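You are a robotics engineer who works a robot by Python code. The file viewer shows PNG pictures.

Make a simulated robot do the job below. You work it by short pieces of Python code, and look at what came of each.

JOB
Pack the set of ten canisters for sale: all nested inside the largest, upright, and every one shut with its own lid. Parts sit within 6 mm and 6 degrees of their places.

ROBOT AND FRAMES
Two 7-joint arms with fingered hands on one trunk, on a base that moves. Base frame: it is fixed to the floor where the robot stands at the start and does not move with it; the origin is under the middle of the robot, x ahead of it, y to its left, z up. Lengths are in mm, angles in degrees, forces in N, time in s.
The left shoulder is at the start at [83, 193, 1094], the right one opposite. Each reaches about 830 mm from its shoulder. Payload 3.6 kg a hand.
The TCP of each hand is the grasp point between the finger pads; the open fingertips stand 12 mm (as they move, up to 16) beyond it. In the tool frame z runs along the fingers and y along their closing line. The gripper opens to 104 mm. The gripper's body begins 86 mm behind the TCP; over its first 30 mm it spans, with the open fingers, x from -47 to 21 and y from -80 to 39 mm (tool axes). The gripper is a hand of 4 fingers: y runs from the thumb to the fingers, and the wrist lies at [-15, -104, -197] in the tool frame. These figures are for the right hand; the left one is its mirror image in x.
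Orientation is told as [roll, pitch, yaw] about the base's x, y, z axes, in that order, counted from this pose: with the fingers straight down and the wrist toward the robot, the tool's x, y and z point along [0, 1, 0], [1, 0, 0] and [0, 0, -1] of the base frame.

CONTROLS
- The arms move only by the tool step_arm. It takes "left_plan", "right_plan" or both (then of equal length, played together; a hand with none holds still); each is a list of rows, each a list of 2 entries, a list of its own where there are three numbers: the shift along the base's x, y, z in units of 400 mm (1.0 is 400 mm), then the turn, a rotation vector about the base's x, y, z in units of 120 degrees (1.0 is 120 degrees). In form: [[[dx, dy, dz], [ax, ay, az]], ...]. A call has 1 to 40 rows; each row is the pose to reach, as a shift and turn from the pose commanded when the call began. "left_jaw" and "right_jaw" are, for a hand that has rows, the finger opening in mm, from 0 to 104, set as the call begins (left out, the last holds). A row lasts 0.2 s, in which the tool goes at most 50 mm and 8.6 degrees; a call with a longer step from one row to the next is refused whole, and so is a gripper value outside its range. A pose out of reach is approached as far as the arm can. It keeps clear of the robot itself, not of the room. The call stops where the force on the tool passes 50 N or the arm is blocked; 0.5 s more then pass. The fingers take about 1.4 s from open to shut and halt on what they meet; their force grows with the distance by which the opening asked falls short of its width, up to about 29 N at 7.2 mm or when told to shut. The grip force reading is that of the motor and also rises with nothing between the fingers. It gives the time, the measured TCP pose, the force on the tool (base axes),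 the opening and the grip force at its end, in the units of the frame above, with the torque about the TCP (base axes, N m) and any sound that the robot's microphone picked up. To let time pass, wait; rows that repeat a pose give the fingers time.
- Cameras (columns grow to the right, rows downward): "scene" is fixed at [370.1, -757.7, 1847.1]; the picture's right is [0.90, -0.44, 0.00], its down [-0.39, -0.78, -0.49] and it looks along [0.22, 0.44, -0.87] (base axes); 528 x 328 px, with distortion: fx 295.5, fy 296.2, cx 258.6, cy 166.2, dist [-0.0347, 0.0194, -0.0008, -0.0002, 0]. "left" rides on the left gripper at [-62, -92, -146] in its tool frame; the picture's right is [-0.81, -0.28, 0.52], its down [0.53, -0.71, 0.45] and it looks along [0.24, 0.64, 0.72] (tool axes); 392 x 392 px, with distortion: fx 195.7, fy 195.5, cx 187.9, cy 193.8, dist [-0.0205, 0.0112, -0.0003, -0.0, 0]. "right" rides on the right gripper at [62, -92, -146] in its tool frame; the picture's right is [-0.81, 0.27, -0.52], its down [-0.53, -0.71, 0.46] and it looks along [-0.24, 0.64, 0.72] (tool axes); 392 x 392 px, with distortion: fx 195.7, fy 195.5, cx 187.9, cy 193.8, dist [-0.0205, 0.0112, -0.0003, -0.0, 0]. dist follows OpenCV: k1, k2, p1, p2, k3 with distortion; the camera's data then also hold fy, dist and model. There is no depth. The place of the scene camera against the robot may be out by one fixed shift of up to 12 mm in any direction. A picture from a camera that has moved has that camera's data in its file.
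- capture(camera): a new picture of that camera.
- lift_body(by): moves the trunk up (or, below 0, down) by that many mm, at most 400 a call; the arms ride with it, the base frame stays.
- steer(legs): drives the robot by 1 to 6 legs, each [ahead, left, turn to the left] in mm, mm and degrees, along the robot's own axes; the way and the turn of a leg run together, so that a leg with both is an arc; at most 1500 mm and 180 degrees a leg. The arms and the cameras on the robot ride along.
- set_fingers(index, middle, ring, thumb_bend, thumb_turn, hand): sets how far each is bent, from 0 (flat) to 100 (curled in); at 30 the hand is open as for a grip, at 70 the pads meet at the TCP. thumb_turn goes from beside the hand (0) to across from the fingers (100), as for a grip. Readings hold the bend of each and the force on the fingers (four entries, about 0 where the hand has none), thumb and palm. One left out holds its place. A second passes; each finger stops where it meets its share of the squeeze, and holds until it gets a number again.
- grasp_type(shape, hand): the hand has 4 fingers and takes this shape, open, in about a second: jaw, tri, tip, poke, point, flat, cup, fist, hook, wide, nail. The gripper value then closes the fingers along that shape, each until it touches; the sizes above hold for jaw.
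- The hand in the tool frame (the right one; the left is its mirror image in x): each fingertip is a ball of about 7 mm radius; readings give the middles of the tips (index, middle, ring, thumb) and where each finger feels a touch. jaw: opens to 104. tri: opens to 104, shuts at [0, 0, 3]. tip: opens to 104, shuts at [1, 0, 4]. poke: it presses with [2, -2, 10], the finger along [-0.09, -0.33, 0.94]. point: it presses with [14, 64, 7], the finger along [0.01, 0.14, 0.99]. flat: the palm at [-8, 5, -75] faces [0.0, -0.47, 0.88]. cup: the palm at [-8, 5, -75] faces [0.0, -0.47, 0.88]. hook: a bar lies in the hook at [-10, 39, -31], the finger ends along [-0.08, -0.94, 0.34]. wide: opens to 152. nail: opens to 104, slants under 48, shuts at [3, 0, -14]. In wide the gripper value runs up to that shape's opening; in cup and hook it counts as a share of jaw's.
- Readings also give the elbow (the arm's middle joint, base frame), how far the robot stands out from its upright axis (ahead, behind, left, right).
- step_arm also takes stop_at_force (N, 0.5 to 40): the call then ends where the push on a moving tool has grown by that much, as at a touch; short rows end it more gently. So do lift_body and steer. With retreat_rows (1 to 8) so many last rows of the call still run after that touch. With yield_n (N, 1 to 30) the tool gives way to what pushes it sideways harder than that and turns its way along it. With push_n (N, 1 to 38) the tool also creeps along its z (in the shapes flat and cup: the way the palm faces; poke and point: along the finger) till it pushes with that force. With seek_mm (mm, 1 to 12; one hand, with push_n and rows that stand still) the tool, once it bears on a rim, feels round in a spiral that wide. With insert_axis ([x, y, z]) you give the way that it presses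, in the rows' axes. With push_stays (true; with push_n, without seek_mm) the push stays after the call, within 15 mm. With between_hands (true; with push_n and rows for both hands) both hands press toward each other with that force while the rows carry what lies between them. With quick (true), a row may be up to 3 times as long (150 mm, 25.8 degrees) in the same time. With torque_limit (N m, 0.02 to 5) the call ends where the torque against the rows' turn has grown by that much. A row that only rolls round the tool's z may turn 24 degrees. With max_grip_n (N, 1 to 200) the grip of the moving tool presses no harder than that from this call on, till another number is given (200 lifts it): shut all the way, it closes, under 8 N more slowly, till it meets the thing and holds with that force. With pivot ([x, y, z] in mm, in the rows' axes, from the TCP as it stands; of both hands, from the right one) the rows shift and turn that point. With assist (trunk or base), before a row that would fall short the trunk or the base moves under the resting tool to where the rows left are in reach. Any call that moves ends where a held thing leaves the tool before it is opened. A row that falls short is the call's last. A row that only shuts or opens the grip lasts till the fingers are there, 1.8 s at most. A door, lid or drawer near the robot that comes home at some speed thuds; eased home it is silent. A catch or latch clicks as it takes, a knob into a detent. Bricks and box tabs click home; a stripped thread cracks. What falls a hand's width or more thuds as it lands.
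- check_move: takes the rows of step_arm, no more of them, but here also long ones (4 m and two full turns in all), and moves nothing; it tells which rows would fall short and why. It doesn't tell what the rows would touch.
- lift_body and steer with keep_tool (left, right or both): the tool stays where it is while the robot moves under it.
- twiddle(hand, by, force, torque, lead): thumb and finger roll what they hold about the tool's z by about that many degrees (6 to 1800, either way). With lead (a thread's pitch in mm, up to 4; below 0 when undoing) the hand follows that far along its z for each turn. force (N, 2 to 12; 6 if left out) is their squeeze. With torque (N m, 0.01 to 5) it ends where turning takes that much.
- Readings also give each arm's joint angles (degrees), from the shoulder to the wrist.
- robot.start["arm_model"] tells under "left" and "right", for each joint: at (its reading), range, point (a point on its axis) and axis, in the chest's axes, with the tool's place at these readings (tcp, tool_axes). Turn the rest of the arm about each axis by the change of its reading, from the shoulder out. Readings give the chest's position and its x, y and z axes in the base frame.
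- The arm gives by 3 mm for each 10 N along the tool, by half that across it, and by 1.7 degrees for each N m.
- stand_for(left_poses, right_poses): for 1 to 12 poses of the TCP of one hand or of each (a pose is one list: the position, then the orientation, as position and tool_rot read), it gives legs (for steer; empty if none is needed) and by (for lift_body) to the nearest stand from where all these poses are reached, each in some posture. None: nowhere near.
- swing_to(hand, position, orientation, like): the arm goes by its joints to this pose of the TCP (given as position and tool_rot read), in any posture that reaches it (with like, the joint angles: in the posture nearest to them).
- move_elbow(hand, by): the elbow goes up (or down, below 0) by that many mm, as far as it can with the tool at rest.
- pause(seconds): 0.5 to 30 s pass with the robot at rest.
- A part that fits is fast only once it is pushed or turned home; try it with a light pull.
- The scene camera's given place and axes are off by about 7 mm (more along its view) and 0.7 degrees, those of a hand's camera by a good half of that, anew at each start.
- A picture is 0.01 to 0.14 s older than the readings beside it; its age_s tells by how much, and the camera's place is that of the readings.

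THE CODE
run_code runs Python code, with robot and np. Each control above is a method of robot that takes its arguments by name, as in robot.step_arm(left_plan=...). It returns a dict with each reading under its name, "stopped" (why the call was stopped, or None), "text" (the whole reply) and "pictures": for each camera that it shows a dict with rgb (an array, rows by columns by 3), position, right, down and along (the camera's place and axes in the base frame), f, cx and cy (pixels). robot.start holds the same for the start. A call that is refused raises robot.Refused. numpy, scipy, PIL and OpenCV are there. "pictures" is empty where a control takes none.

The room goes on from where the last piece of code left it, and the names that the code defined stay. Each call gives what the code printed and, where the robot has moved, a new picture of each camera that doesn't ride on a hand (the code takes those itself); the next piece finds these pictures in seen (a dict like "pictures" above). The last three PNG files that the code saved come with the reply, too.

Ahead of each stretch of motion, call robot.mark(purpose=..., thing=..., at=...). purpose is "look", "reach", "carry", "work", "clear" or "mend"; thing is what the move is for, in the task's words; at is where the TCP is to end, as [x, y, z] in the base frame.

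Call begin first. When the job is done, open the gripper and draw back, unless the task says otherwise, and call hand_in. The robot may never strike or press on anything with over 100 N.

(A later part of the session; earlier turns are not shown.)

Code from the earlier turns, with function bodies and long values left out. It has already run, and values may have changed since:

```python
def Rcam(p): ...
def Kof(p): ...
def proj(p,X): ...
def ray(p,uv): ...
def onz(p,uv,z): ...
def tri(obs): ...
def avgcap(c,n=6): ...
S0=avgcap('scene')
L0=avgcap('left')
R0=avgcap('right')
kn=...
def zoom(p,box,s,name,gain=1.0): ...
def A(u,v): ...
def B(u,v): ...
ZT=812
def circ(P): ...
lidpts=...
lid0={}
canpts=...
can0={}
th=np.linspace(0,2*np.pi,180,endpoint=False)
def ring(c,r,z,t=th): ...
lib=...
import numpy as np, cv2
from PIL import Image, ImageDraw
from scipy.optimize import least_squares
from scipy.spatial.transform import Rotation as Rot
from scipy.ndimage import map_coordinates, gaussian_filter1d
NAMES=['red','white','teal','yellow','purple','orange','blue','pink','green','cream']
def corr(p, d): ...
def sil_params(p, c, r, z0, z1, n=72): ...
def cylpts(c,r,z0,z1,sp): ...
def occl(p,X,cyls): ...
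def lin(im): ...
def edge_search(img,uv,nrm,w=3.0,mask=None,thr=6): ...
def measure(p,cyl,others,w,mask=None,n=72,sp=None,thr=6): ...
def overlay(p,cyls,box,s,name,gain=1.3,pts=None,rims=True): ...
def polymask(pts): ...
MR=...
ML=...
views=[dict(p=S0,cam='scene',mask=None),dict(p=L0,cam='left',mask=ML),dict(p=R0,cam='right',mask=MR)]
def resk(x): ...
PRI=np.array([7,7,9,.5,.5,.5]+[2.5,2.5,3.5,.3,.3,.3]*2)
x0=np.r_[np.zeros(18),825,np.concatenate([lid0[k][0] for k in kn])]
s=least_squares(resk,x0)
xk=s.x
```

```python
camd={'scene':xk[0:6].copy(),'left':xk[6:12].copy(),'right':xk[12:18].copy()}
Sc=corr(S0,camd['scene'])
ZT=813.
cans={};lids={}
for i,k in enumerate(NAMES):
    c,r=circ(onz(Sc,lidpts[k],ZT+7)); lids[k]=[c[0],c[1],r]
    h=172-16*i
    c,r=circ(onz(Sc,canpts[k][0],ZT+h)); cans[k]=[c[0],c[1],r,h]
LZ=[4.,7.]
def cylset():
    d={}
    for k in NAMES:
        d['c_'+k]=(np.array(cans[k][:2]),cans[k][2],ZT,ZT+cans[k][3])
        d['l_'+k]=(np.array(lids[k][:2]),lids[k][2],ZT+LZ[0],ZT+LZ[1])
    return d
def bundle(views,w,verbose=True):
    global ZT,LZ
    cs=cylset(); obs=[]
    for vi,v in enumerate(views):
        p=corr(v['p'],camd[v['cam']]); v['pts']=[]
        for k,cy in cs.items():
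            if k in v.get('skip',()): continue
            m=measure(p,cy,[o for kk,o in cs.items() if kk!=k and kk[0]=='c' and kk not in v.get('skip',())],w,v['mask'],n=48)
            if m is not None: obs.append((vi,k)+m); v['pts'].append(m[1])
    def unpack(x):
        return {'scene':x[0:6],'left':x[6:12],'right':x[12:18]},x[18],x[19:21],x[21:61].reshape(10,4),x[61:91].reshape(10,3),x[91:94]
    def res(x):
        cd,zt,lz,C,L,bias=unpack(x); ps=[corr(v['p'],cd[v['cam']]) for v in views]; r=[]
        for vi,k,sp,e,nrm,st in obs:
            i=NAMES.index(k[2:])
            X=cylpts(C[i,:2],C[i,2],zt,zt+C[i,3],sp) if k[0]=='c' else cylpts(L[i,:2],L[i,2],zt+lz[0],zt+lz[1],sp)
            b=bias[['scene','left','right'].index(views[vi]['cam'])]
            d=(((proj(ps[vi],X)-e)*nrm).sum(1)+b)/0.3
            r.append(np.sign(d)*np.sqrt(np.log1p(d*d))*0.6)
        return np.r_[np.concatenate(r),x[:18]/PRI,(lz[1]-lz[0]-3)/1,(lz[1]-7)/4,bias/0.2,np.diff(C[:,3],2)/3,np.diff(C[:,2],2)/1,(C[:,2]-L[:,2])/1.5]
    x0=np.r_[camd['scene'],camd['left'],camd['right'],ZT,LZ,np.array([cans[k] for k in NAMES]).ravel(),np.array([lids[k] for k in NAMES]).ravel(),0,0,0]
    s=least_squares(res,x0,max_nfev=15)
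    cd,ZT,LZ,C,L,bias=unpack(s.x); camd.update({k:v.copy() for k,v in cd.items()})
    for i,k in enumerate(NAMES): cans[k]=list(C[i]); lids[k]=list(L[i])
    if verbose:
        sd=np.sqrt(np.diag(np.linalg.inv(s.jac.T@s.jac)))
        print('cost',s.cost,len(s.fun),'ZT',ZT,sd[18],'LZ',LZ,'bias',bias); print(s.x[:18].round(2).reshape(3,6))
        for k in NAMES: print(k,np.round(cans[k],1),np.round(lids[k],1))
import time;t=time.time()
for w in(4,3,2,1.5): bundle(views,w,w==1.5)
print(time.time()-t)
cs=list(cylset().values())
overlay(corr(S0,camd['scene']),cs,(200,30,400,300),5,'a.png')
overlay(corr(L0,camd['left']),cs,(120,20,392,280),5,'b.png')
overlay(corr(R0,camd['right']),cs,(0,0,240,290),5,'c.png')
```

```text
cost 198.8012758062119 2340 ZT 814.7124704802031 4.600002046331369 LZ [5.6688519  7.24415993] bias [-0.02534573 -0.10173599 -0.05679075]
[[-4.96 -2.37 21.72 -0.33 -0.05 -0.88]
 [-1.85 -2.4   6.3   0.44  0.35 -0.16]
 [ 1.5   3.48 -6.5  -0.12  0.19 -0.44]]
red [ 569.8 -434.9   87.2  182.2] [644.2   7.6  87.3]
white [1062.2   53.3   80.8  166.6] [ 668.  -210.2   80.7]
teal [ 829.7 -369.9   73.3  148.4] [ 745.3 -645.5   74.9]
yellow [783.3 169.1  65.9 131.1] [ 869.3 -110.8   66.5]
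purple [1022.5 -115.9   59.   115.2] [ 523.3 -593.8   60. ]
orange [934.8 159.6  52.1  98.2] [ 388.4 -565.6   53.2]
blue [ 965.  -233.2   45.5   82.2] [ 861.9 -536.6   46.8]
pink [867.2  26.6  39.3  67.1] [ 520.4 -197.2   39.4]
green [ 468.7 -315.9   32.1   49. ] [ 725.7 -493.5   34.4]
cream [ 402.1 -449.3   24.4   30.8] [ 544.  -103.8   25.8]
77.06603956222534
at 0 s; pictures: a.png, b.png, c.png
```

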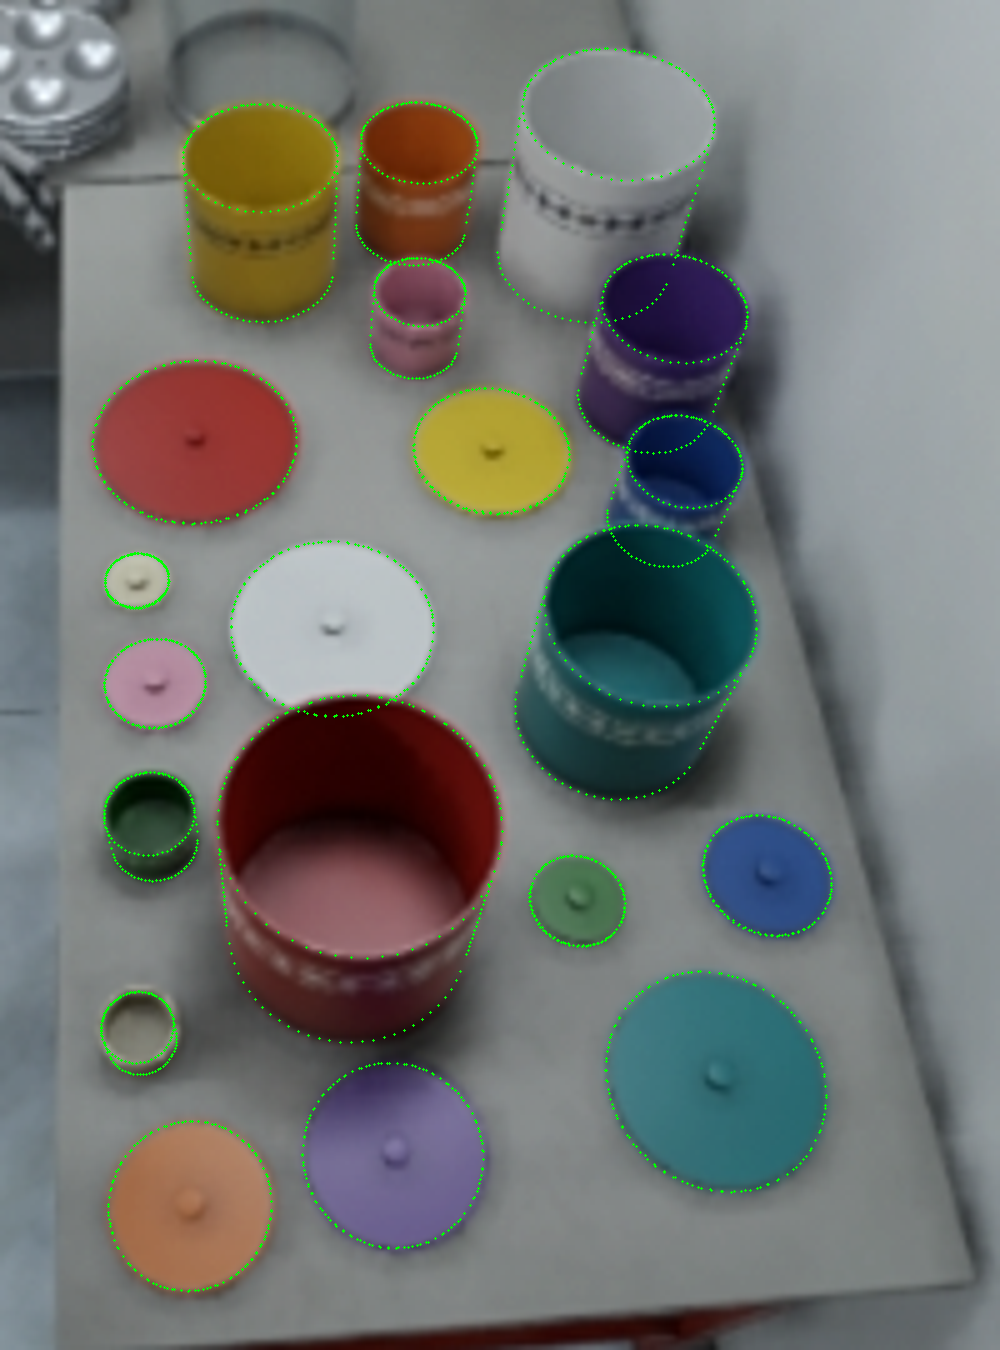

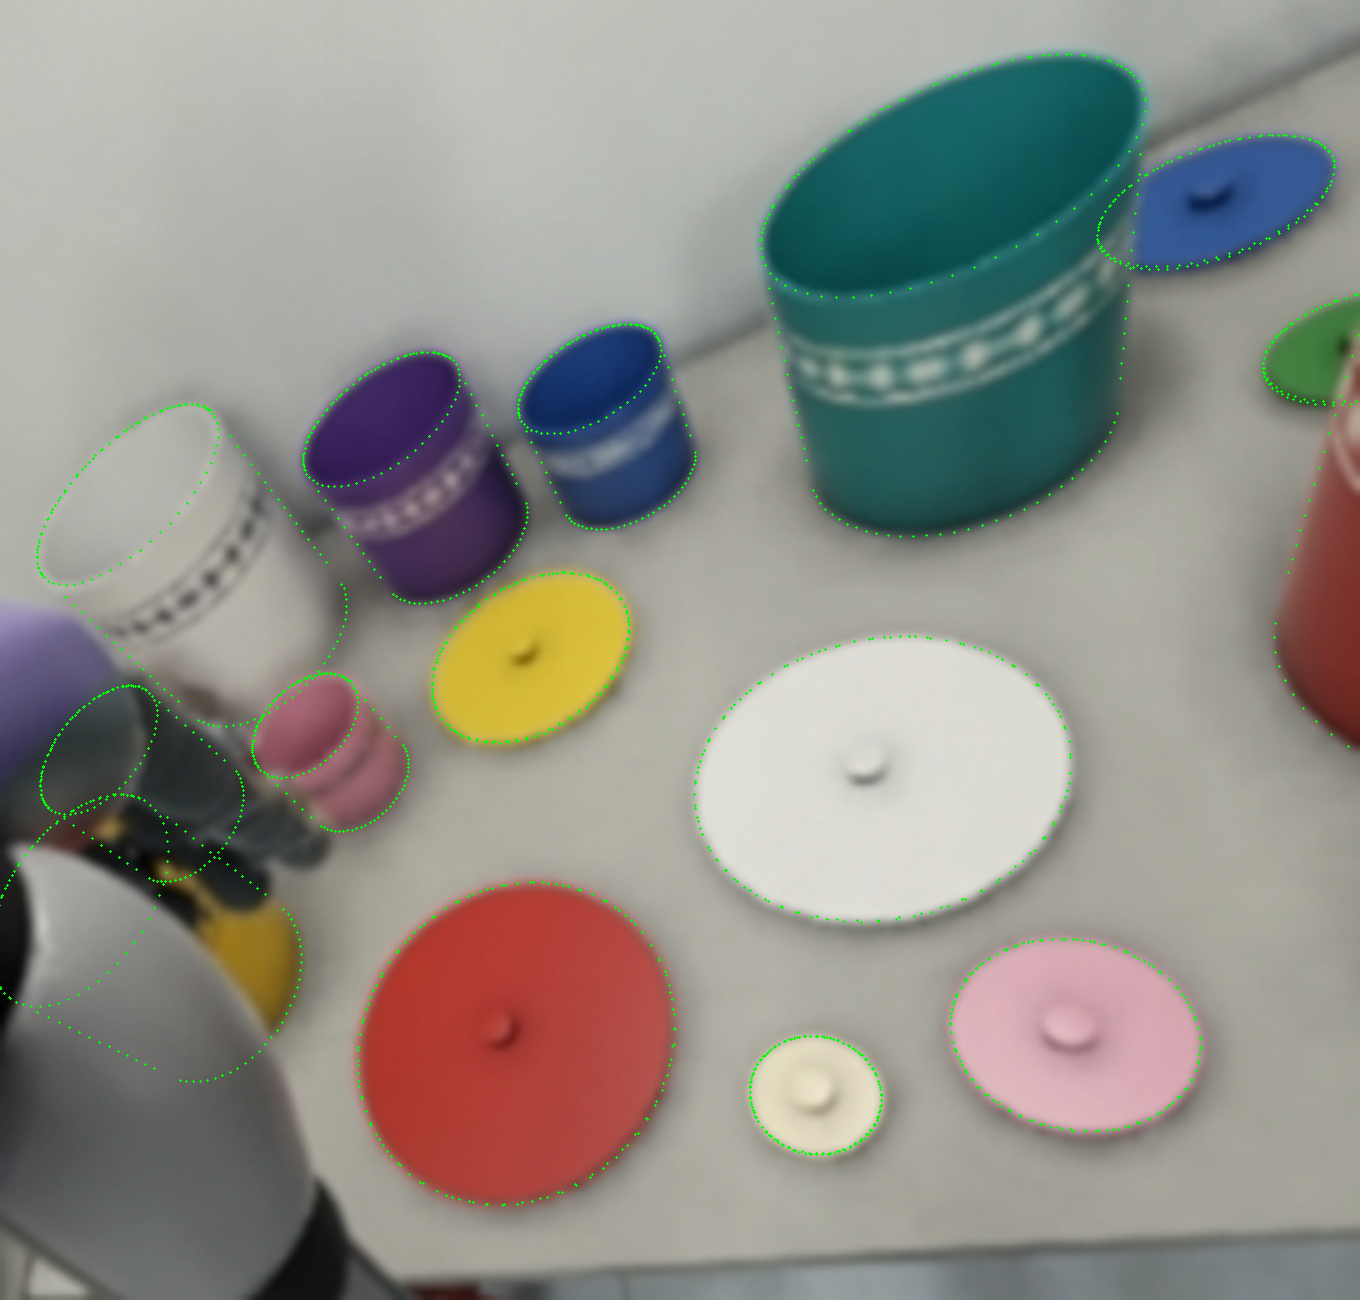

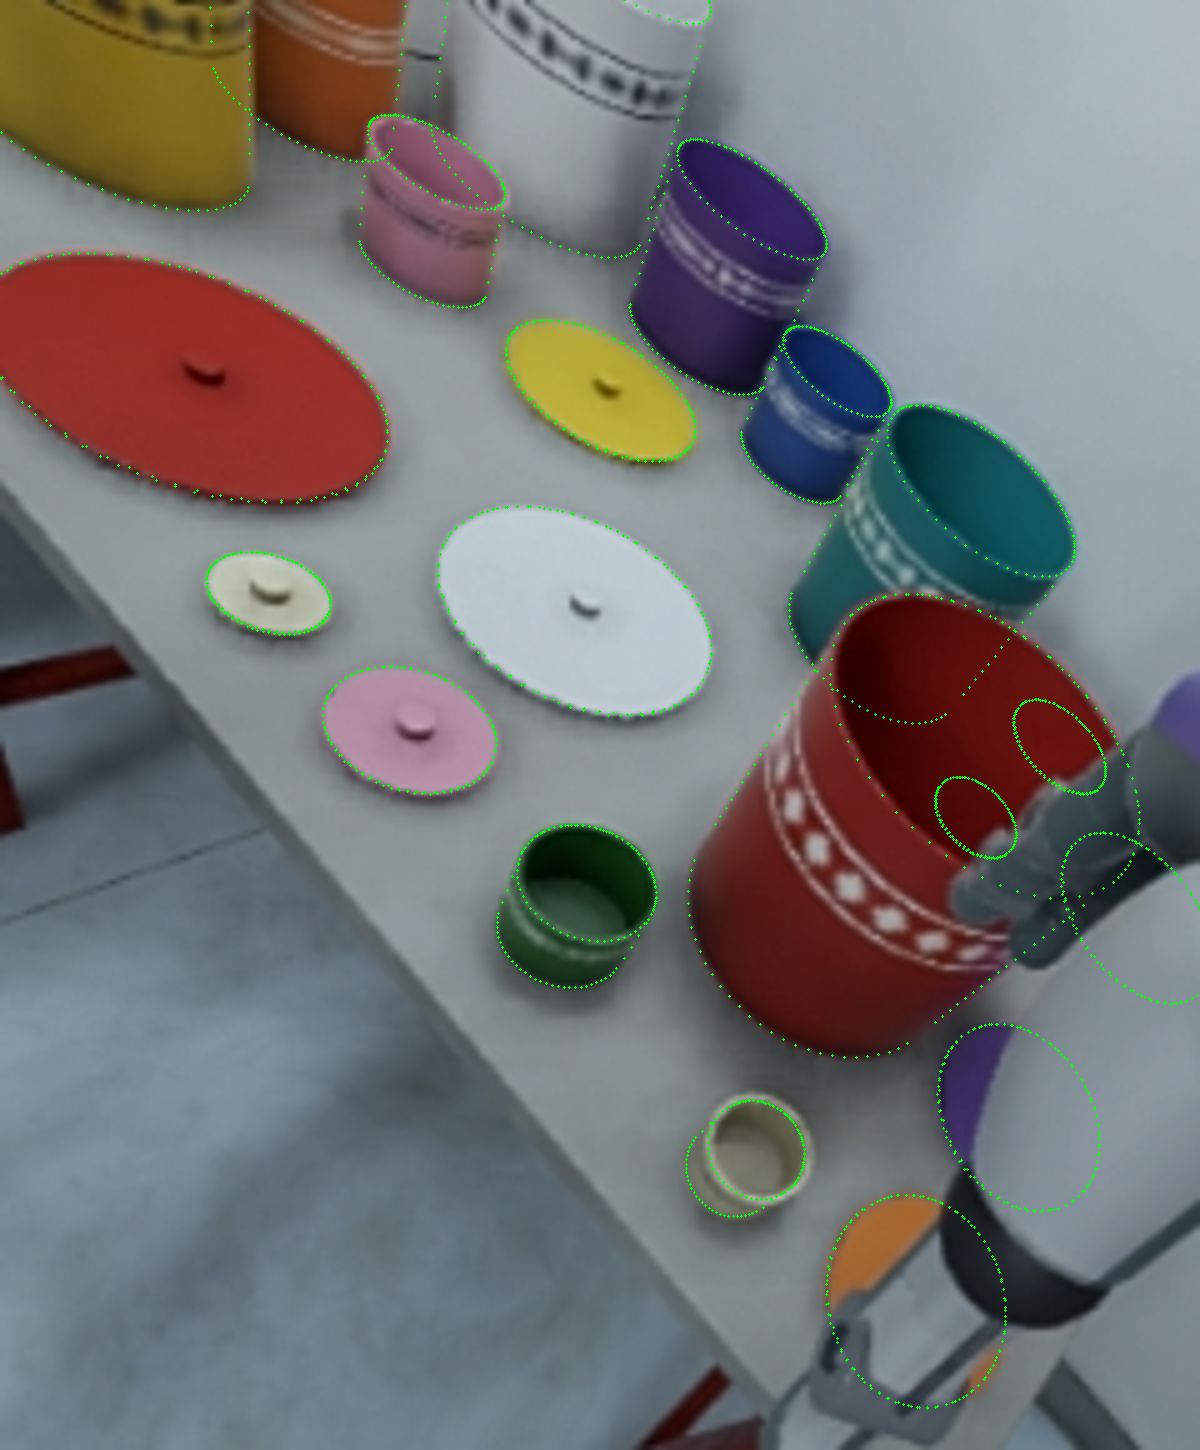

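```python
Sc=corr(S0,camd['scene'])
T=onz(Sc,[B(82,1058),B(1363,948),A(90,260),A(720,235)],ZT); print(T.round(0))
ev=(T[2]-T[0])[:2]; ev/=np.linalg.norm(ev); eu=np.array([ev[1],-ev[0]]); print(eu,np.degrees(np.arctan2(eu[1],eu[0])),T[0,:2]@eu,T[1,:2]@eu,T[:,:2]@ev)
U0=T[0,:2]@eu
for k in NAMES: print(k,np.round([np.array(cans[k][:2])@eu-U0,np.array(cans[k][:2])@ev]),np.round([np.array(lids[k][:2])@eu-U0,np.array(lids[k][:2])@ev]))
def P(k,z,yaw,src=cans): return [src[k][0],src[k][1],z,0,0,yaw]
tests={'Lwhite+red':dict(left_poses=[P('white',970,-22),P('white',1150,-22),P('red',1165,-45),P('red',970,-45)]),
'Rwhite+red':dict(right_poses=[P('white',970,20),P('white',1150,20),P('red',1165,-22),P('red',970,-22)]),
'Lcream':dict(left_poses=[P('cream',830,-22,lids),P('cream',860,-45),P('green',860,-45)]),
'Rcream':dict(right_poses=[P('cream',830,0,lids),P('cream',860,0),P('green',860,0),P('green',830,0,lids)]),
'Rred':dict(right_poses=[P('red',1165,0),P('red',900,0),P('teal',950,0)]),
}
for k,v in tests.items():
    try:
        r=robot.stand_for(**v); print(k,r['text'])
    except Exception as e: print(k,e)
```

```text
[[ 276. -613.  815.]
 [ 828. -827.  815.]
 [ 656.  350.  815.]
 [1063.  186.  815.]]
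[ 0.93033773 -0.36670384] -21.512477303741484 481.92443698938024 1073.87245538391 [-468.72447158 -465.86528731  565.87092682  562.31642091]
red [ 208. -196.] [115. 243.]
white [487. 439.] [217.  49.]
teal [426. -40.] [ 448. -327.]
yellow [185. 445.] [367. 216.]
purple [512. 267.] [ 223. -361.]
orange [329. 491.] [  87. -384.]
blue [501. 137.] [ 517. -183.]
pink [315. 343.] [75.  7.]
green [  70. -122.] [ 374. -193.]
cream [  57. -271.] [ 62. 103.]
Lwhite+red legs: [[375.0, -75.0, 0.0], [0.0, 0.0, -30.0]]
by: 100.0
Rwhite+red legs: [[450.0, 75.0, 0.0], [0.0, 0.0, 15.0]]
by: 0.0
Lcream legs: [[0.0, -150.0, 0.0]]
by: 0.0
Rcream legs: [[300.0, -75.0, 0.0]]
by: 200.0
Rred legs: [[225.0, 0.0, 0.0]]
by: 0.0
at 0 s; pictures: scene
```

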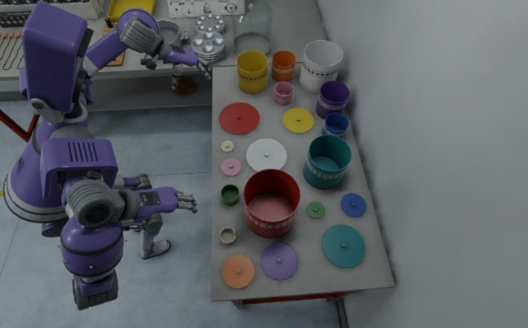

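```python
zoom(S0,(0,0,240,328),5,'a.png',1.4)
zoom(R0,(140,120,392,330),5,'b.png',1.6)
zoom(L0,(0,120,260,350),5,'c.png',1.4)
```

```text
at 0 s; pictures: a.png, b.png, c.png
```

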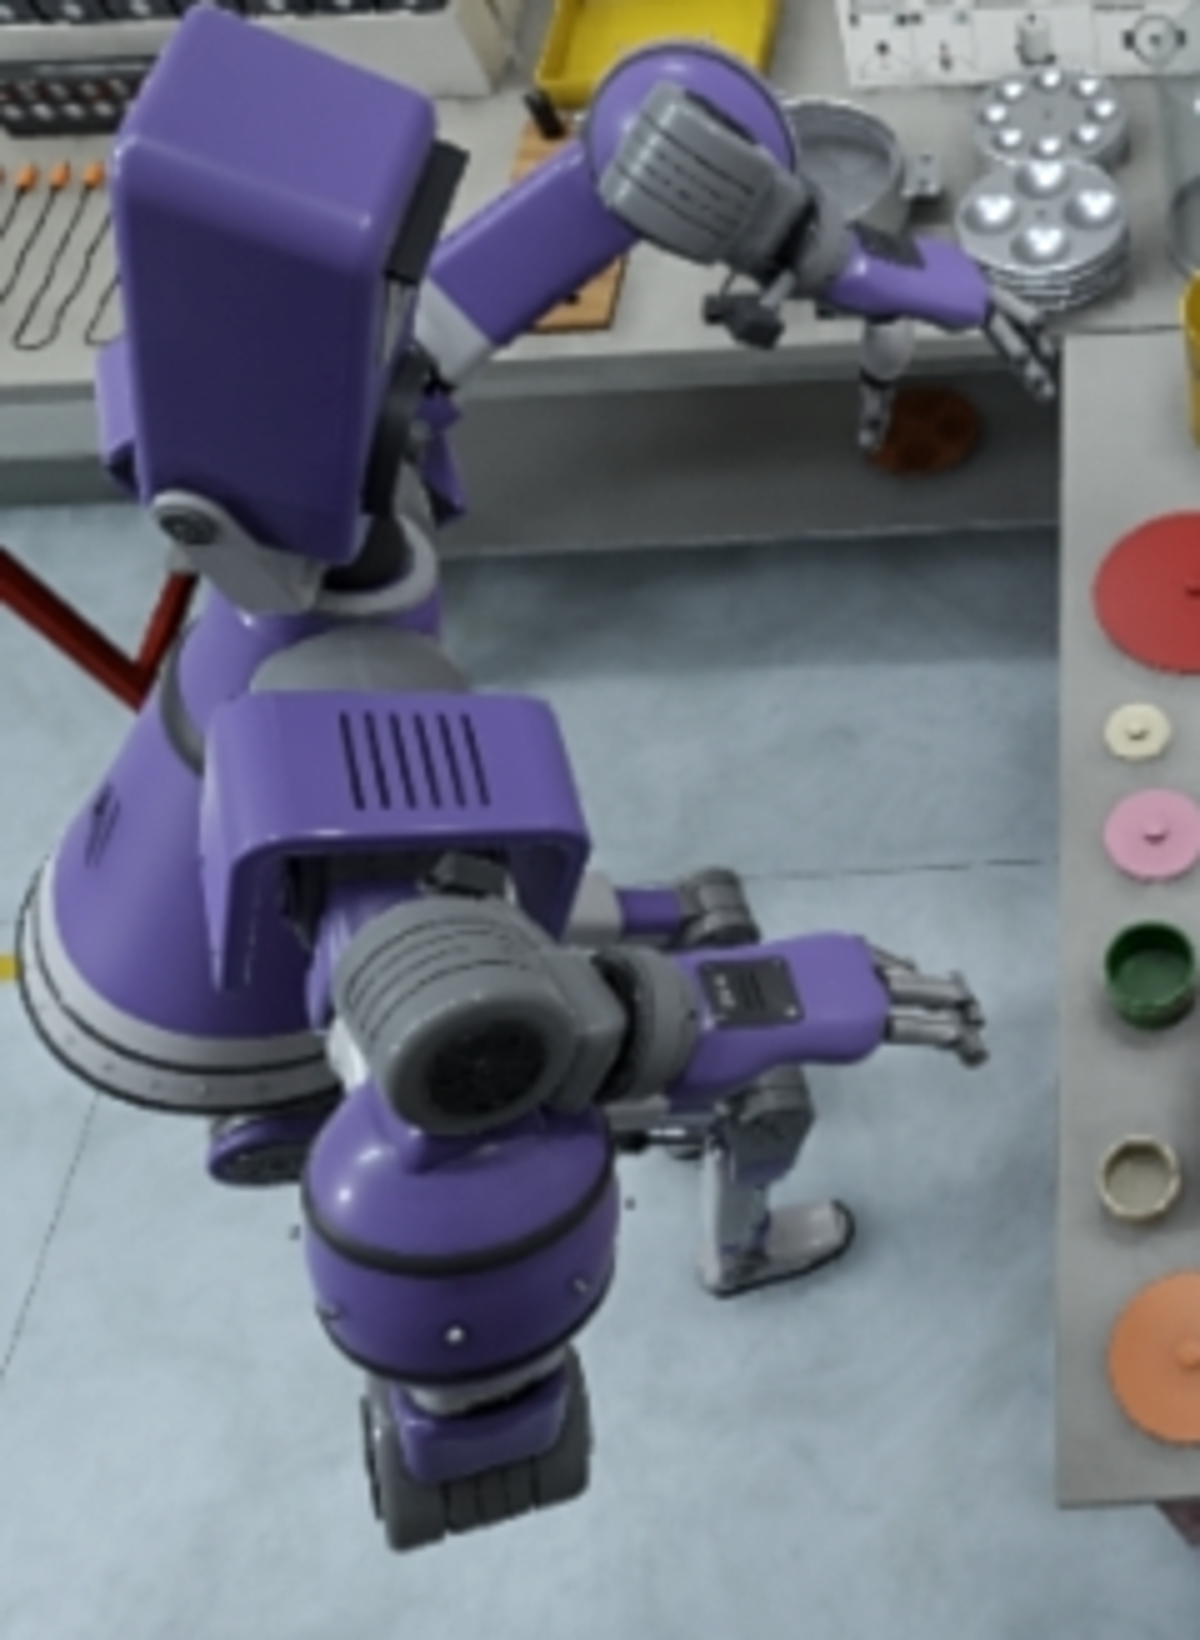

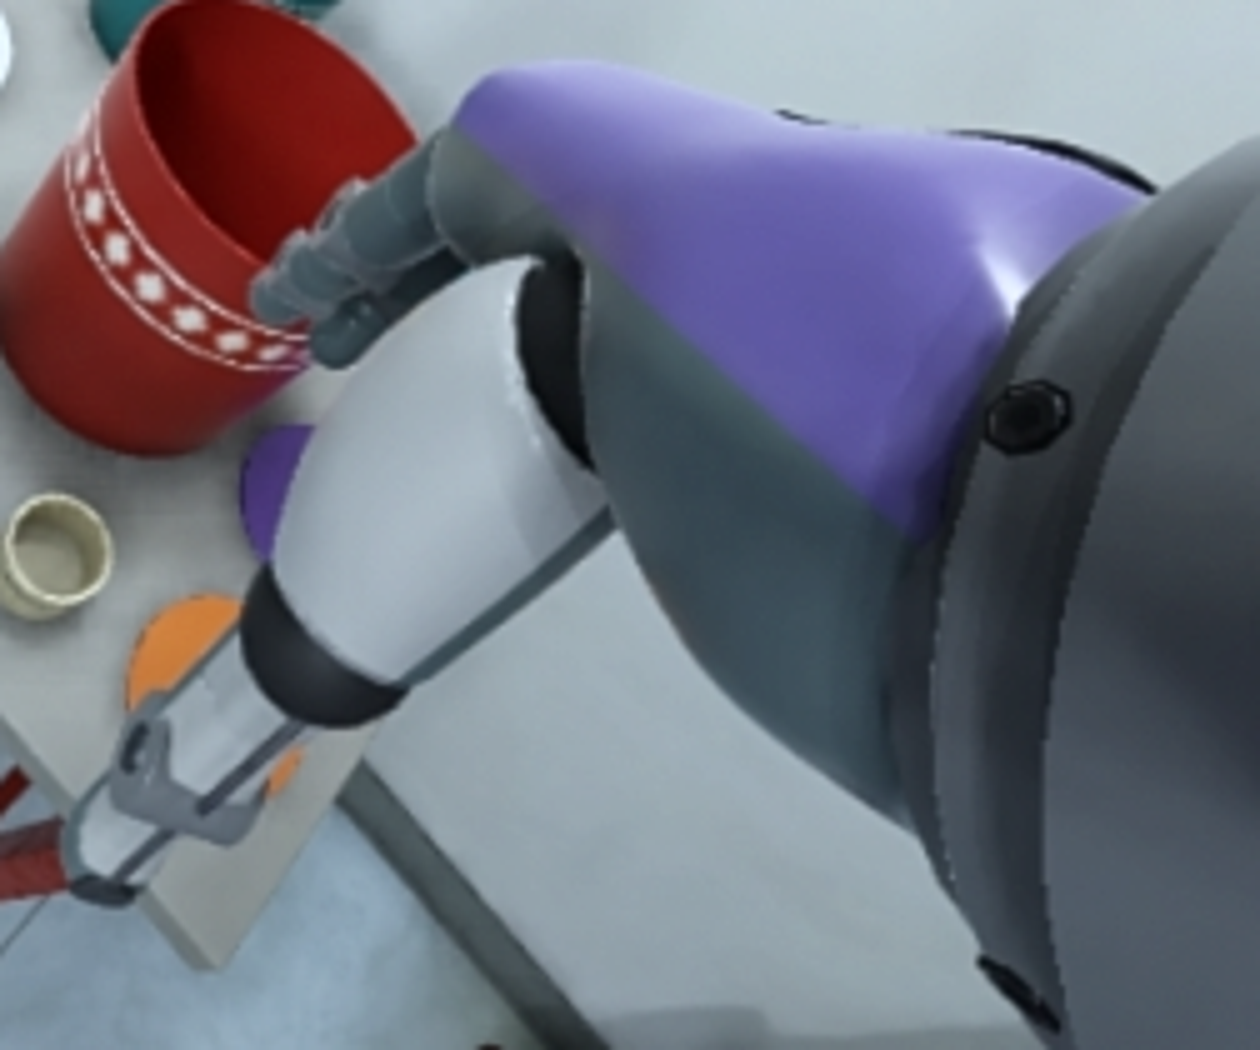

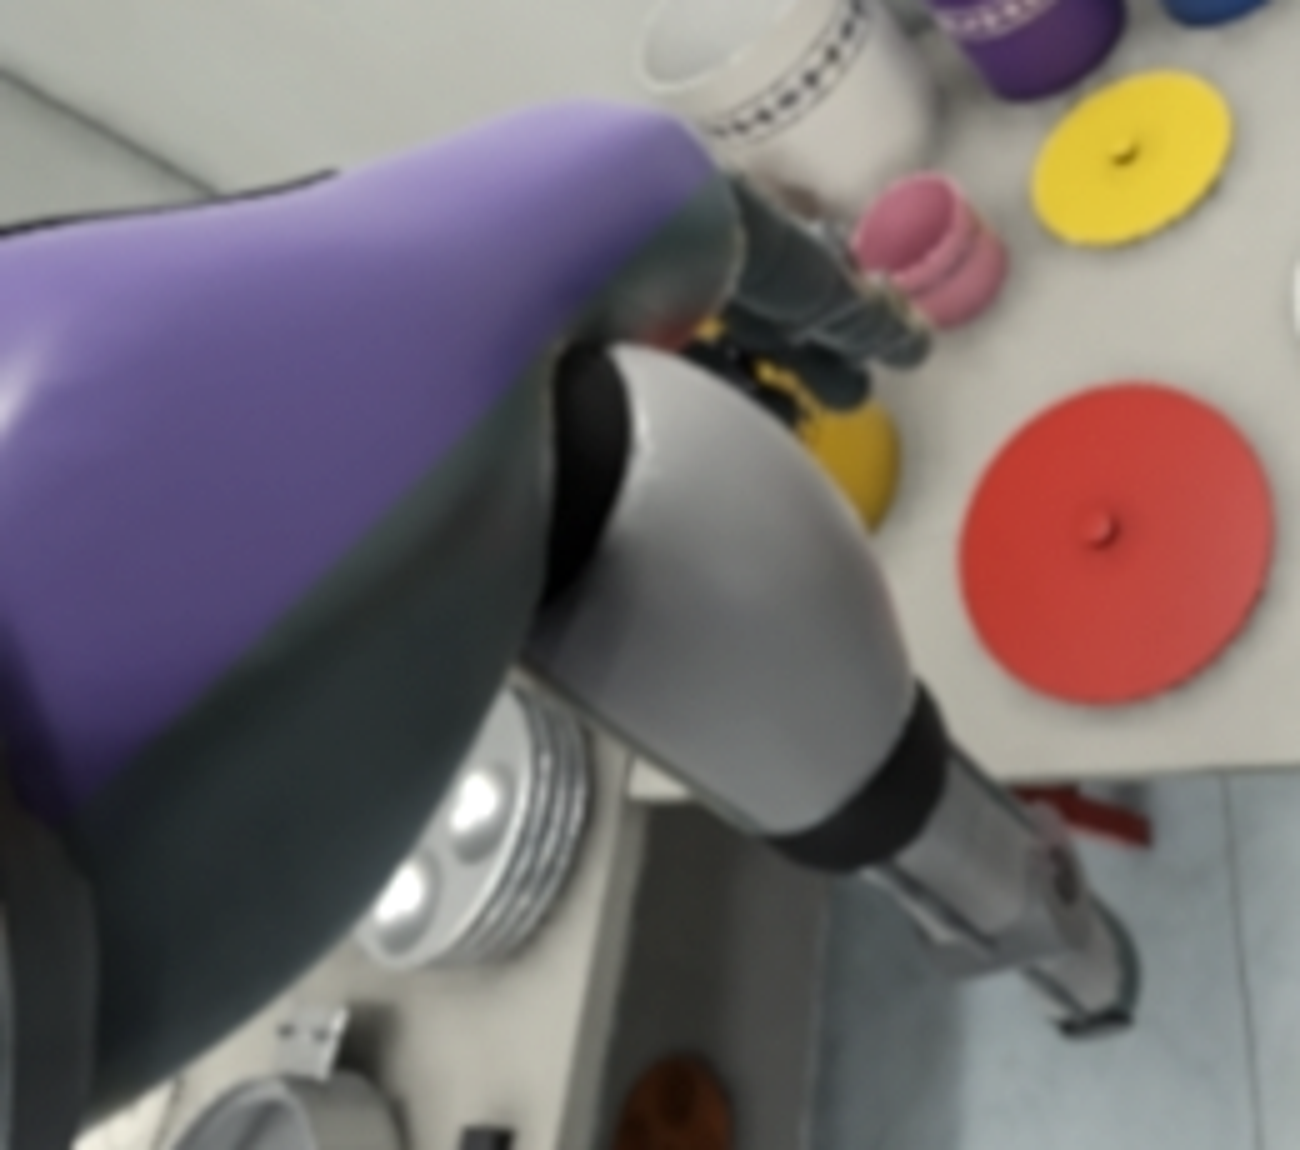

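```python
lib2=r'''
AM=robot.start['arm_model']
R0m=np.array([[0,1,0],[1,0,0],[0,0,-1.]])
def Rof(rpy): return Rot.from_euler('xyz',rpy,degrees=True).as_matrix()@R0m
def rpyof(R): return Rot.from_matrix(R@R0m.T).as_euler('xyz',degrees=True)
def rodr(a,t):
    K=np.array([[0,-a[2],a[1]],[a[2],0,-a[0]],[-a[1],a[0],0]]); return np.eye(3)+np.sin(t)*K+(1-np.cos(t))*K@K
_AM={h:dict(at=np.array(m['at']),rg=np.array(m['range']),pt=np.array(m['point']),ax=np.array(m['axis'])/np.linalg.norm(m['axis'],axis=1,keepdims=True),tcp=np.array(m['tcp']),R=np.array(m['tool_axes']).T) for h,m in AM.items()}
def fk(h,q,full=False):
    m=_AM[h]; R=np.eye(3); t=np.zeros(3); pts=[];axs=[]
    for i in range(7):
        pts.append(R@m['pt'][i]+t); axs.append(R@m['ax'][i])
        Ri=rodr(m['ax'][i],np.radians(q[i]-m['at'][i])); t=t+R@(m['pt'][i]-Ri@m['pt'][i]); R=R@Ri
    p=R@m['tcp']+t; Rt=R@m['R']
    return (p,Rt,np.array(pts),np.array(axs)) if full else (p,Rt)
def ik(h,p,R,q0,chest,it=40,marg=3):
    cp,cR=chest; p=cR.T@(np.array(p)-cp); R=cR.T@R; q=np.array(q0,float); rg=_AM[h]['rg']; mid=rg.mean(1); half=(rg[:,1]-rg[:,0])/2
    for k in range(it):
        pp,RR,pts,axs=fk(h,q,True)
        e=np.r_[(p-pp)/300,Rot.from_matrix(R@RR.T).as_rotvec()]
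        J=np.r_[np.cross(axs,pp-pts).T/300,axs.T]
        Ji=J.T@np.linalg.inv(J@J.T+1e-3*np.eye(6))
        s=(q-mid)/half; g=-(s**5)*0.3*(k<it-8)
        dq=Ji@e+(np.eye(7)-Ji@J)@g
        dq*=min(1,0.4/np.abs(dq).max()) if np.abs(dq).max()>0 else 1
        q=np.clip(q+np.degrees(dq),rg[:,0]+marg,rg[:,1]-marg)
    pp,RR,pts,axs=fk(h,q,True)
    return q,np.linalg.norm(p-pp),np.degrees(np.linalg.norm(Rot.from_matrix(R@RR.T).as_rotvec())),(cR@pts.T).T+cp
def chest_of(r): return np.array(r['chest position']),np.array(r['chest axes']).T
'''
open('lib2.py','w').write(lib2); exec(lib2)
r=robot.start
for h in('left','right'):
    p,R,pts,_=fk(h,r[h+'_joint angles'],True); cp,cR=chest_of(r); print(cR@p+cp,rpyof(cR@R)); print(((cR@pts.T).T+cp).round(0))
    print(np.linalg.norm(pts[3]-pts[1]),np.linalg.norm(pts[5]-pts[3]))
# how the trunk moves: probe with check_move
def rows_to(h,p,rpy,r=robot.start):
    d=(np.array(p)-r[h+'_position'])/400; rv=Rot.from_matrix(Rof(rpy)@Rof(r[h+'_tool_rot']).T).as_rotvec(degrees=True)/120
    return [[list(d),list(rv)]]
for p in([544,-104,830],[644,8,830],[783,169,950],[570,-435,1160]):
    print(p,robot.check_move(left_plan=rows_to('left',p,[0,0,-20]))['text'])
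for p in([402,-449,850],[570,-435,1160],[570,-435,900],[726,-493,830]):
    print(p,robot.check_move(right_plan=rows_to('right',p,[0,0,-20]))['text'])
```

```text
[ 483.58747206  -27.04540866 1131.6522251 ] [-0.01018164  0.02286157  0.03061248]
[[  82.  125. 1094.]
 [  82.  193. 1094.]
 [ 171.  215. 1117.]
 [ 379.  240. 1186.]
 [ 397.  161. 1238.]
 [ 379.  -12. 1329.]
 [ 412.  -12. 1285.]]
313.34016686241023 289.4560757846221
[ 284.88278241 -419.39367811 1118.86365006] [-0.00892248  0.01928947  0.06312737]
[[  82. -124. 1094.]
 [  82. -192. 1094.]
 [  71. -283. 1077.]
 [  57. -503. 1063.]
 [  99. -500. 1150.]
 [ 181. -435. 1316.]
 [ 214. -434. 1272.]]
313.39157621011253 289.4624999426688
[544, -104, 830] every row is in reach
left fingertips at the last pose, as now bent (base frame): [[597.0, -130.0, 827.0], [603.0, -115.0, 826.0], [610.0, -99.0, 830.0], [489.0, -85.0, 828.0]]
[644, 8, 830] every row is in reach
left fingertips at the last pose, as now bent (base frame): [[697.0, -18.0, 827.0], [703.0, -3.0, 826.0], [710.0, 13.0, 830.0], [589.0, 27.0, 828.0]]
[783, 169, 950] left hand would fall short: row 1 (row 1: the arm is stretched; short by 9.0 mm and 0.0 degrees; no clear posture reaches the last pose from here; it does with the base 100.0 mm ahead and 0.0 to the left; it does with the tool turned by [13.0, -27.0, 0.0] degrees about the base axes; with assist the robot looks for a place from which the rows are in reach)
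left fingertips at the last pose, as now bent (base frame): [[836.0, 143.0, 947.0], [842.0, 158.0, 946.0], [849.0, 174.0, 950.0], [728.0, 188.0, 948.0]]
[570, -435, 1160] left hand would fall short: row 1 (row 1: joint 2 at its end (1 is at the shoulder); short by 203.0 mm and 10.0 degrees; no clear posture reaches the last pose from here; it does with the base 0.0 mm ahead and -300.0 to the left; with assist the robot looks for a place from which the rows are in reach)
left fingertips at the last pose, as now bent (base frame): [[623.0, -461.0, 1157.0], [629.0, -446.0, 1156.0], [636.0, -430.0, 1160.0], [515.0, -416.0, 1158.0]]
[402, -449, 850] every row is in reach
right fingertips at the last pose, as now bent (base frame): [[458.0, -463.0, 847.0], [453.0, -479.0, 846.0], [447.0, -495.0, 850.0], [346.0, -429.0, 848.0]]
[570, -435, 1160] every row is in reach
right fingertips at the last pose, as now bent (base frame): [[626.0, -449.0, 1157.0], [621.0, -465.0, 1156.0], [615.0, -481.0, 1160.0], [514.0, -415.0, 1158.0]]
[570, -435, 900] every row is in reach
right fingertips at the last pose, as now bent (base frame): [[626.0, -449.0, 897.0], [621.0, -465.0, 896.0], [615.0, -481.0, 900.0], [514.0, -415.0, 898.0]]
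[726, -493, 830] right hand would fall short: row 1 (row 1: joint 2 at its end (1 is at the shoulder); short by 10.0 mm and 0.0 degrees; the last pose is in reach with the trunk moved by -50.0 mm; with assist the robot looks for a place from which the rows are in reach)
right fingertips at the last pose, as now bent (base frame): [[782.0, -507.0, 827.0], [777.0, -523.0, 826.0], [771.0, -539.0, 830.0], [670.0, -473.0, 828.0]]
at 0 s; pictures: scene
```

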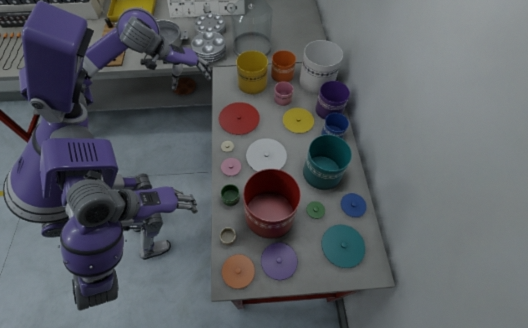

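```python
HT=np.degrees(np.arctan2(eu[1],eu[0]))
def uv2xy(u,v): return eu*(u+U0)+ev*v
cp0,cR0=chest_of(robot.start); cp0=cp0-np.array([-1.8,0.2,0])
def chest_at(xy,hd,lift):
    Rz=Rot.from_euler('z',hd,degrees=True).as_matrix(); return Rz@cp0+np.r_[xy,lift],Rz@cR0
# analytic-ish table of postures: sample swivel by seeds
SEEDS={'left':[[60,20,-30,70,30,-60,0],[100,40,-70,80,70,-80,40],[40,50,-60,80,70,-60,0]],'right':[[60,20,30,70,-30,-60,0],[100,40,70,80,-70,-80,-40],[30,60,80,100,90,-90,20]]}
SEEDS['left'].append(robot.start['left_joint angles']); SEEDS['right'].append(robot.start['right_joint angles'])
def margin(h,q):
    rg=_AM[h]['rg']; return np.minimum(q-rg[:,0],rg[:,1]-q)
ch=chest_at(uv2xy(-170,50),HT-10,100)
for h,k,z,yaws in[('left','white',965,(-40,-20,0,20)),('left','white',1165,(-40,-20,0,20)),('left','red',1165,(-110,-90,-70,-50)),('left','red',900,(-110,-90,-70,-50)),('right','red',900,(-30,0,30,60)),('right','red',1150,(-30,0,30,60)),('right','cream',850,(-30,0,30,60))]:
    for y in yaws:
        out=[]
        for s in (SEEDS[h][1],SEEDS[h][3]):
            q,ep,er,pts=ik(h,[cans[k][0],cans[k][1],z],Rof([0,0,y]),s,ch); out.append((q.round().astype(int).tolist(),round(ep),round(er),pts[3].round().astype(int).tolist()))
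        print(h,k,z,y,*out)
```

```text
left white 965 -40 ([92, 73, -54, 73, 88, -57, -14], 0, 0, [725, 244, 1150]) ([93, 73, -56, 73, 89, -57, -14], 0, 0, [725, 245, 1152])
left white 965 -20 ([94, 75, -58, 82, 70, -57, 20], 0, 0, [721, 251, 1156]) ([96, 75, -61, 82, 71, -56, 20], 0, 0, [721, 252, 1158])
left white 965 0 ([97, 73, -62, 86, 56, -66, 48], 0, 0, [727, 243, 1155]) ([99, 73, -65, 86, 56, -65, 49], 0, 0, [727, 243, 1158])
left white 965 20 ([102, 69, -67, 86, 48, -78, 70], 0, 0, [742, 223, 1155]) ([104, 69, -70, 86, 48, -78, 71], 0, 0, [742, 223, 1158])
left white 1165 -40 ([125, 65, -55, 63, 82, -87, -14], 0, 0, [754, 206, 1216]) ([124, 65, -55, 63, 81, -87, -14], 0, 0, [754, 206, 1215])
left white 1165 -20 ([124, 67, -57, 73, 71, -86, 12], 0, 0, [748, 216, 1213]) ([124, 67, -57, 73, 71, -86, 12], 0, 0, [748, 216, 1213])
left white 1165 0 ([127, 66, -62, 77, 61, -91, 34], 0, 0, [751, 210, 1218]) ([127, 66, -63, 77, 61, -91, 35], 0, 0, [751, 211, 1218])
left white 1165 20 ([132, 63, -70, 77, 54, -99, 55], 0, 0, [759, 194, 1230]) ([132, 63, -71, 77, 54, -98, 55], 0, 0, [759, 194, 1230])
left red 1165 -110 ([130, 5, -67, 94, 91, -77, 14], 0, 0, [745, -108, 1246]) ([130, 5, -67, 94, 91, -77, 14], 0, 0, [745, -108, 1246])
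left red 1165 -90 ([134, 5, -70, 100, 82, -79, 39], 0, 0, [741, -107, 1266]) ([134, 5, -70, 100, 82, -79, 39], 0, 0, [741, -107, 1266])
left red 1165 -70 ([140, 3, -75, 102, 77, -85, 63], 0, 0, [727, -115, 1294]) ([140, 3, -75, 102, 77, -85, 63], 0, 0, [727, -114, 1294])
left red 1165 -50 ([146, -2, -79, 99, 78, -92, 84], 0, 0, [702, -129, 1323]) ([146, -2, -79, 99, 78, -92, 84], 0, 0, [702, -129, 1323])
left red 900 -110 ([97, 9, -81, 100, 60, -62, 10], 0, 0, [734, -78, 1064]) ([99, 9, -82, 100, 60, -61, 11], 0, 0, [737, -79, 1069])
left red 900 -90 ([98, 8, -84, 106, 44, -69, 39], 0, 0, [733, -84, 1066]) ([100, 8, -85, 106, 45, -68, 40], 0, 0, [735, -84, 1072])
left red 900 -70 ([102, 4, -89, 108, 36, -79, 65], 0, 0, [727, -105, 1080]) ([103, 4, -91, 108, 37, -78, 67], 0, 0, [729, -106, 1087])
left red 900 -50 ([107, -2, -95, 105, 36, -90, 90], 0, 0, [715, -137, 1106]) ([108, -2, -96, 105, 37, -89, 91], 0, 0, [716, -138, 1112])
right red 900 -30 ([34, 5, -2, 141, 4, -106, 4], 11, 2, [293, -316, 884]) ([-34, 125, 38, 141, 29, -64, 106], 17, 2, [310, -583, 1247])
right red 900 0 ([155, -20, 144, 139, -48, -69, -151], 67, 10, [554, -337, 1334]) ([-25, 117, 29, 138, 34, -36, 70], 0, 0, [263, -583, 1256])
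right red 900 30 ([152, -20, 144, 127, -73, -74, -162], 18, 3, [559, -341, 1321]) ([-24, 117, 29, 127, 89, -20, -8], 0, 0, [261, -582, 1258])
right red 900 60 ([150, -20, 144, 115, -94, -78, -169], 4, 4, [563, -343, 1311]) ([-38, 118, 48, 115, 125, -40, -66], 0, 0, [278, -587, 1229])
right red 1150 -30 ([110, -20, 18, 141, -96, -112, -80], 209, 45, [583, -346, 1156]) ([5, 119, 59, 137, 92, -74, 72], 0, 0, [226, -548, 1340])
right red 1150 0 ([137, -20, 66, 141, -93, -112, -113], 199, 37, [571, -358, 1278]) ([-1, 110, 62, 132, 102, -65, 31], 0, 0, [204, -562, 1296])
right red 1150 30 ([167, -20, 120, 126, -101, -100, -131], 87, 23, [517, -324, 1394]) ([-9, 110, 67, 122, 122, -64, -11], 0, 0, [213, -569, 1283])
right red 1150 60 ([167, -20, 126, 113, -112, -107, -151], 64, 15, [519, -323, 1392]) ([-20, 115, 74, 111, 137, -75, -47], 0, 0, [252, -575, 1283])
right cream 850 -30 ([117, -20, 136, 141, -21, -106, -143], 73, 13, [578, -356, 1141]) ([-19, 25, 26, 141, 30, -68, 12], 90, 13, [33, -295, 1002])
right cream 850 0 ([115, -13, 126, 141, -47, -112, -169], 17, 3, [565, -392, 1135]) ([-16, 35, 33, 141, 60, -66, -21], 23, 4, [34, -348, 1015])
right cream 850 30 ([106, -18, 112, 136, -61, -112, -169], 30, 18, [564, -365, 1096]) ([-15, 50, 32, 135, 83, -67, -49], 0, 0, [45, -422, 1047])
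right cream 850 60 ([118, -18, 117, 127, -84, -104, -169], 24, 36, [576, -373, 1157]) ([-8, 67, 22, 127, 98, -71, -73], 0, 0, [81, -495, 1091])
at 0 s; pictures: none, as the robot has not moved
```

```python
def brief(r,h='left'):
    ks=['position','tool_rot','force','torque','width','grasp_force','bend','finger forces','fingertips','joint angles','elbow']
    print('t',r['time'],'stopped:',r['stopped'])
    for k in ks: print(' ',k,r.get(h+'_'+k))
robot.mark(purpose='reach',thing='white canister',at=[1062,53,1030])
r=robot.lift_body(by=100); ST=r
print(r['text'])
```

```text
time: 1.8
left_position: [483.9, -28.4, 1230.7]
left_tool_rot: [0.2, 0.3, 0.0]
left_force: [0.0, -0.3, -1.0]
left_torque: [0.0, 0.01, -0.03]
left_width: 103.7
left_grasp_force: 0.1
left_shape: jaw
left_bend: [30.0, 30.0, 30.0, 30.0, 97.0]
left_finger forces: [0.1, 0.0, 0.0, 0.0, 0.0, 0.1]
left_fingertips: [[-5.8, 58.0, 2.8], [11.7, 59.9, 4.4], [28.6, 59.9, 1.0], [-0.3, -58.8, 1.7]]
left_joint angles: [128.2, 11.9, -59.9, 96.5, 66.6, -115.3, 72.8]
left_elbow: [363.2, 231.0, 1272.6]
right_position: [286.1, -420.8, 1217.1]
right_tool_rot: [0.2, 0.2, 0.0]
right_force: [-0.2, -0.1, 0.4]
right_torque: [-0.03, -0.01, 0.01]
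right_width: 103.3
right_grasp_force: 0.0
right_shape: jaw
right_bend: [30.0, 30.0, 30.0, 30.0, 97.0]
right_finger forces: [0.0, 0.0, 0.0, 0.0, 0.1, 0.1]
right_fingertips: [[5.8, 58.2, 3.0], [-11.0, 58.4, 3.8], [-28.3, 58.9, 0.3], [-0.2, -59.5, 2.5]]
right_joint angles: [4.8, 78.8, 84.1, 120.6, 98.5, -115.1, 21.7]
right_elbow: [53.0, -502.2, 1164.5]
trunk travel left (down, up): [-425.0, 111.0]
robot x, y, heading: [-1.8, 0.2, 0.0]
stands out: [561.0, 260.0, 299.0, 565.0]
chest position: [47.2, -0.5, 1204.7]
chest axes: [[0.8998, 0.0001, -0.4364], [0.0, 1.0, 0.0001], [0.4364, -0.0001, 0.8998]]
at 2 s; pictures: scene
```

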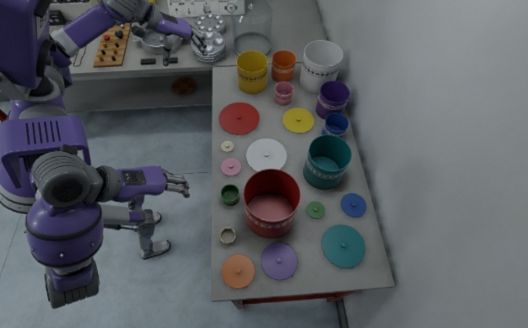

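```python
L1=avgcap('left',4);R1=avgcap('right',4)
views+= [dict(p=L1,cam='left',mask=ML),dict(p=R1,cam='right',mask=MR)]
cp0,cR0=chest_of(ST); cp0=cp0-np.array([-1.8,0.2,0])
def best_yaw(h,xy,zs,ch,yaws,seed):
    res=[]
    for y in yaws:
        m=1e9;q=seed
        for z in zs:
            q,ep,er,pts=ik(h,[xy[0],xy[1],z],Rof([0,0,y]),q,ch,it=22)
            mm=margin(h,q); mm[3]=min(q[3]-15,144-q[3])
            m=min(m,mm.min() if ep<1.5 and er<0.5 else -ep)
        res.append((round(m),y))
    return max(res)
t=time.time()
for (u,v,dh) in[(-200,50,-10),(-250,50,-10),(-230,0,-10),(-230,100,-20),(-230,0,0)]:
    ch=chest_at(uv2xy(u,v),HT+dh,0); print('stand',u,v,dh,uv2xy(u,v).round())
    s=[100,40,-70,80,70,-80,40]
    print(' L cans',[(k,best_yaw('left',cans[k],(ZT+cans[k][3]-10,ZT+cans[k][3]+190),ch,(-60,-30,0),s)) for k in('white','teal','yellow','purple','orange','blue','pink')])
    print(' L red',[best_yaw('left',cans['red'],(890,1165),ch,(y,),s) for y in(-110,-90,-70,-50)])
    print(' L lids',[(k,best_yaw('left',lids[k],(828,1030),ch,(-100,-70,-40,-10),s)) for k in NAMES])
    s=[10,90,60,110,100,-70,0]
    print(' R lids',[(k,best_yaw('right',lids[k],(828,1030),ch,(-60,-30,0,30),s)) for k in('teal','purple','orange','blue','green')],'red',best_yaw('right',cans['red'],(890,1165),ch,(-30,0,30),s))
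print(time.time()-t)
```

```text
stand -200 50 -10 [281. -57.]
 L cans [('white', (31, -30)), ('teal', (35, -60)), ('yellow', (28, -60)), ('purple', (37, -30)), ('orange', (47, -30)), ('blue', (41, -60)), ('pink', (36, -60))]
 L red [(28, -110), (28, -90), (27, -70), (23, -50)]
 L lids [('red', (-18, -100)), ('white', (17, -100)), ('teal', (-183, -100)), ('yellow', (41, -70)), ('purple', (-113, -100)), ('orange', (-109, -100)), ('blue', (-73, -40)), ('pink', (-27, -10)), ('green', (22, -70)), ('cream', (-65, -10))]
 R lids [('teal', (-78, -30)), ('purple', (25, -30)), ('orange', (30, 30)), ('blue', (-179, 0)), ('green', (-20, 0))] red (23, 30)
stand -250 50 -10 [234. -39.]
 L cans [('white', (18, 0)), ('teal', (37, -60)), ('yellow', (36, -60)), ('purple', (32, 0)), ('orange', (40, -30)), ('blue', (37, -30)), ('pink', (44, -60))]
 L red [(26, -110), (28, -90), (27, -70), (23, -50)]
 L lids [('red', (10, -100)), ('white', (28, -100)), ('teal', (-207, -70)), ('yellow', (46, -70)), ('purple', (-105, -70)), ('orange', (-117, -100)), ('blue', (-115, -40)), ('pink', (-9, -100)), ('green', (11, -70)), ('cream', (-61, -100))]
 R lids [('teal', (-143, 0)), ('purple', (20, -30)), ('orange', (34, 30)), ('blue', (-233, 0)), ('green', (-84, 0))] red (19, 30)
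stand -230 0 -10 [234. -92.]
 L cans [('white', (17, 0)), ('teal', (36, -60)), ('yellow', (35, -60)), ('purple', (35, -30)), ('orange', (41, -30)), ('blue', (39, -30)), ('pink', (45, -60))]
 L red [(36, -110), (36, -90), (32, -70), (26, -50)]
 L lids [('red', (11, -100)), ('white', (22, -100)), ('teal', (-143, -70)), ('yellow', (46, -70)), ('purple', (4, -70)), ('orange', (4, -100)), ('blue', (-70, -40)), ('pink', (-56, -10)), ('green', (28, -70)), ('cream', (-92, -100))]
 R lids [('teal', (-146, -30)), ('purple', (20, -30)), ('orange', (26, 30)), ('blue', (-244, 30)), ('green', (-87, 0))] red (13, 30)
stand -230 100 -20 [271.   1.]
 L cans [('white', (30, -30)), ('teal', (35, -60)), ('yellow', (21, -60)), ('purple', (36, -30)), ('orange', (37, -30)), ('blue', (41, -60)), ('pink', (33, -60))]
 L red [(32, -110), (32, -90), (30, -70), (24, -50)]
 L lids [('red', (-38, -100)), ('white', (19, -100)), ('teal', (-156, -70)), ('yellow', (40, -70)), ('purple', (-78, -70)), ('orange', (-113, -100)), ('blue', (-87, -40)), ('pink', (-11, -10)), ('green', (23, -70)), ('cream', (-89, -10))]
 R lids [('teal', (-238, -30)), ('purple', (13, -30)), ('orange', (37, 0)), ('blue', (-357, 0)), ('green', (-158, 0))] red (12, 30)
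stand -230 0 0 [234. -92.]
 L cans [('white', (-19, 0)), ('teal', (31, -60)), ('yellow', (32, -60)), ('purple', (22, 0)), ('orange', (38, -30)), ('blue', (31, -30)), ('pink', (42, -30))]
 L red [(23, -110), (24, -90), (24, -70), (20, -50)]
 L lids [('red', (16, -100)), ('white', (30, -100)), ('teal', (-222, -70)), ('yellow', (45, -40)), ('purple', (-105, -100)), ('orange', (-109, -100)), ('blue', (-143, -40)), ('pink', (-12, -100)), ('green', (10, -70)), ('cream', (-44, -100))]
 R lids [('teal', (-9, -30)), ('purple', (38, 30)), ('orange', (23, 30)), ('blue', (-126, 0)), ('green', (4, 0))] red (23, 30)
13.525077104568481
at 2 s; pictures: none, as the robot has not moved
```

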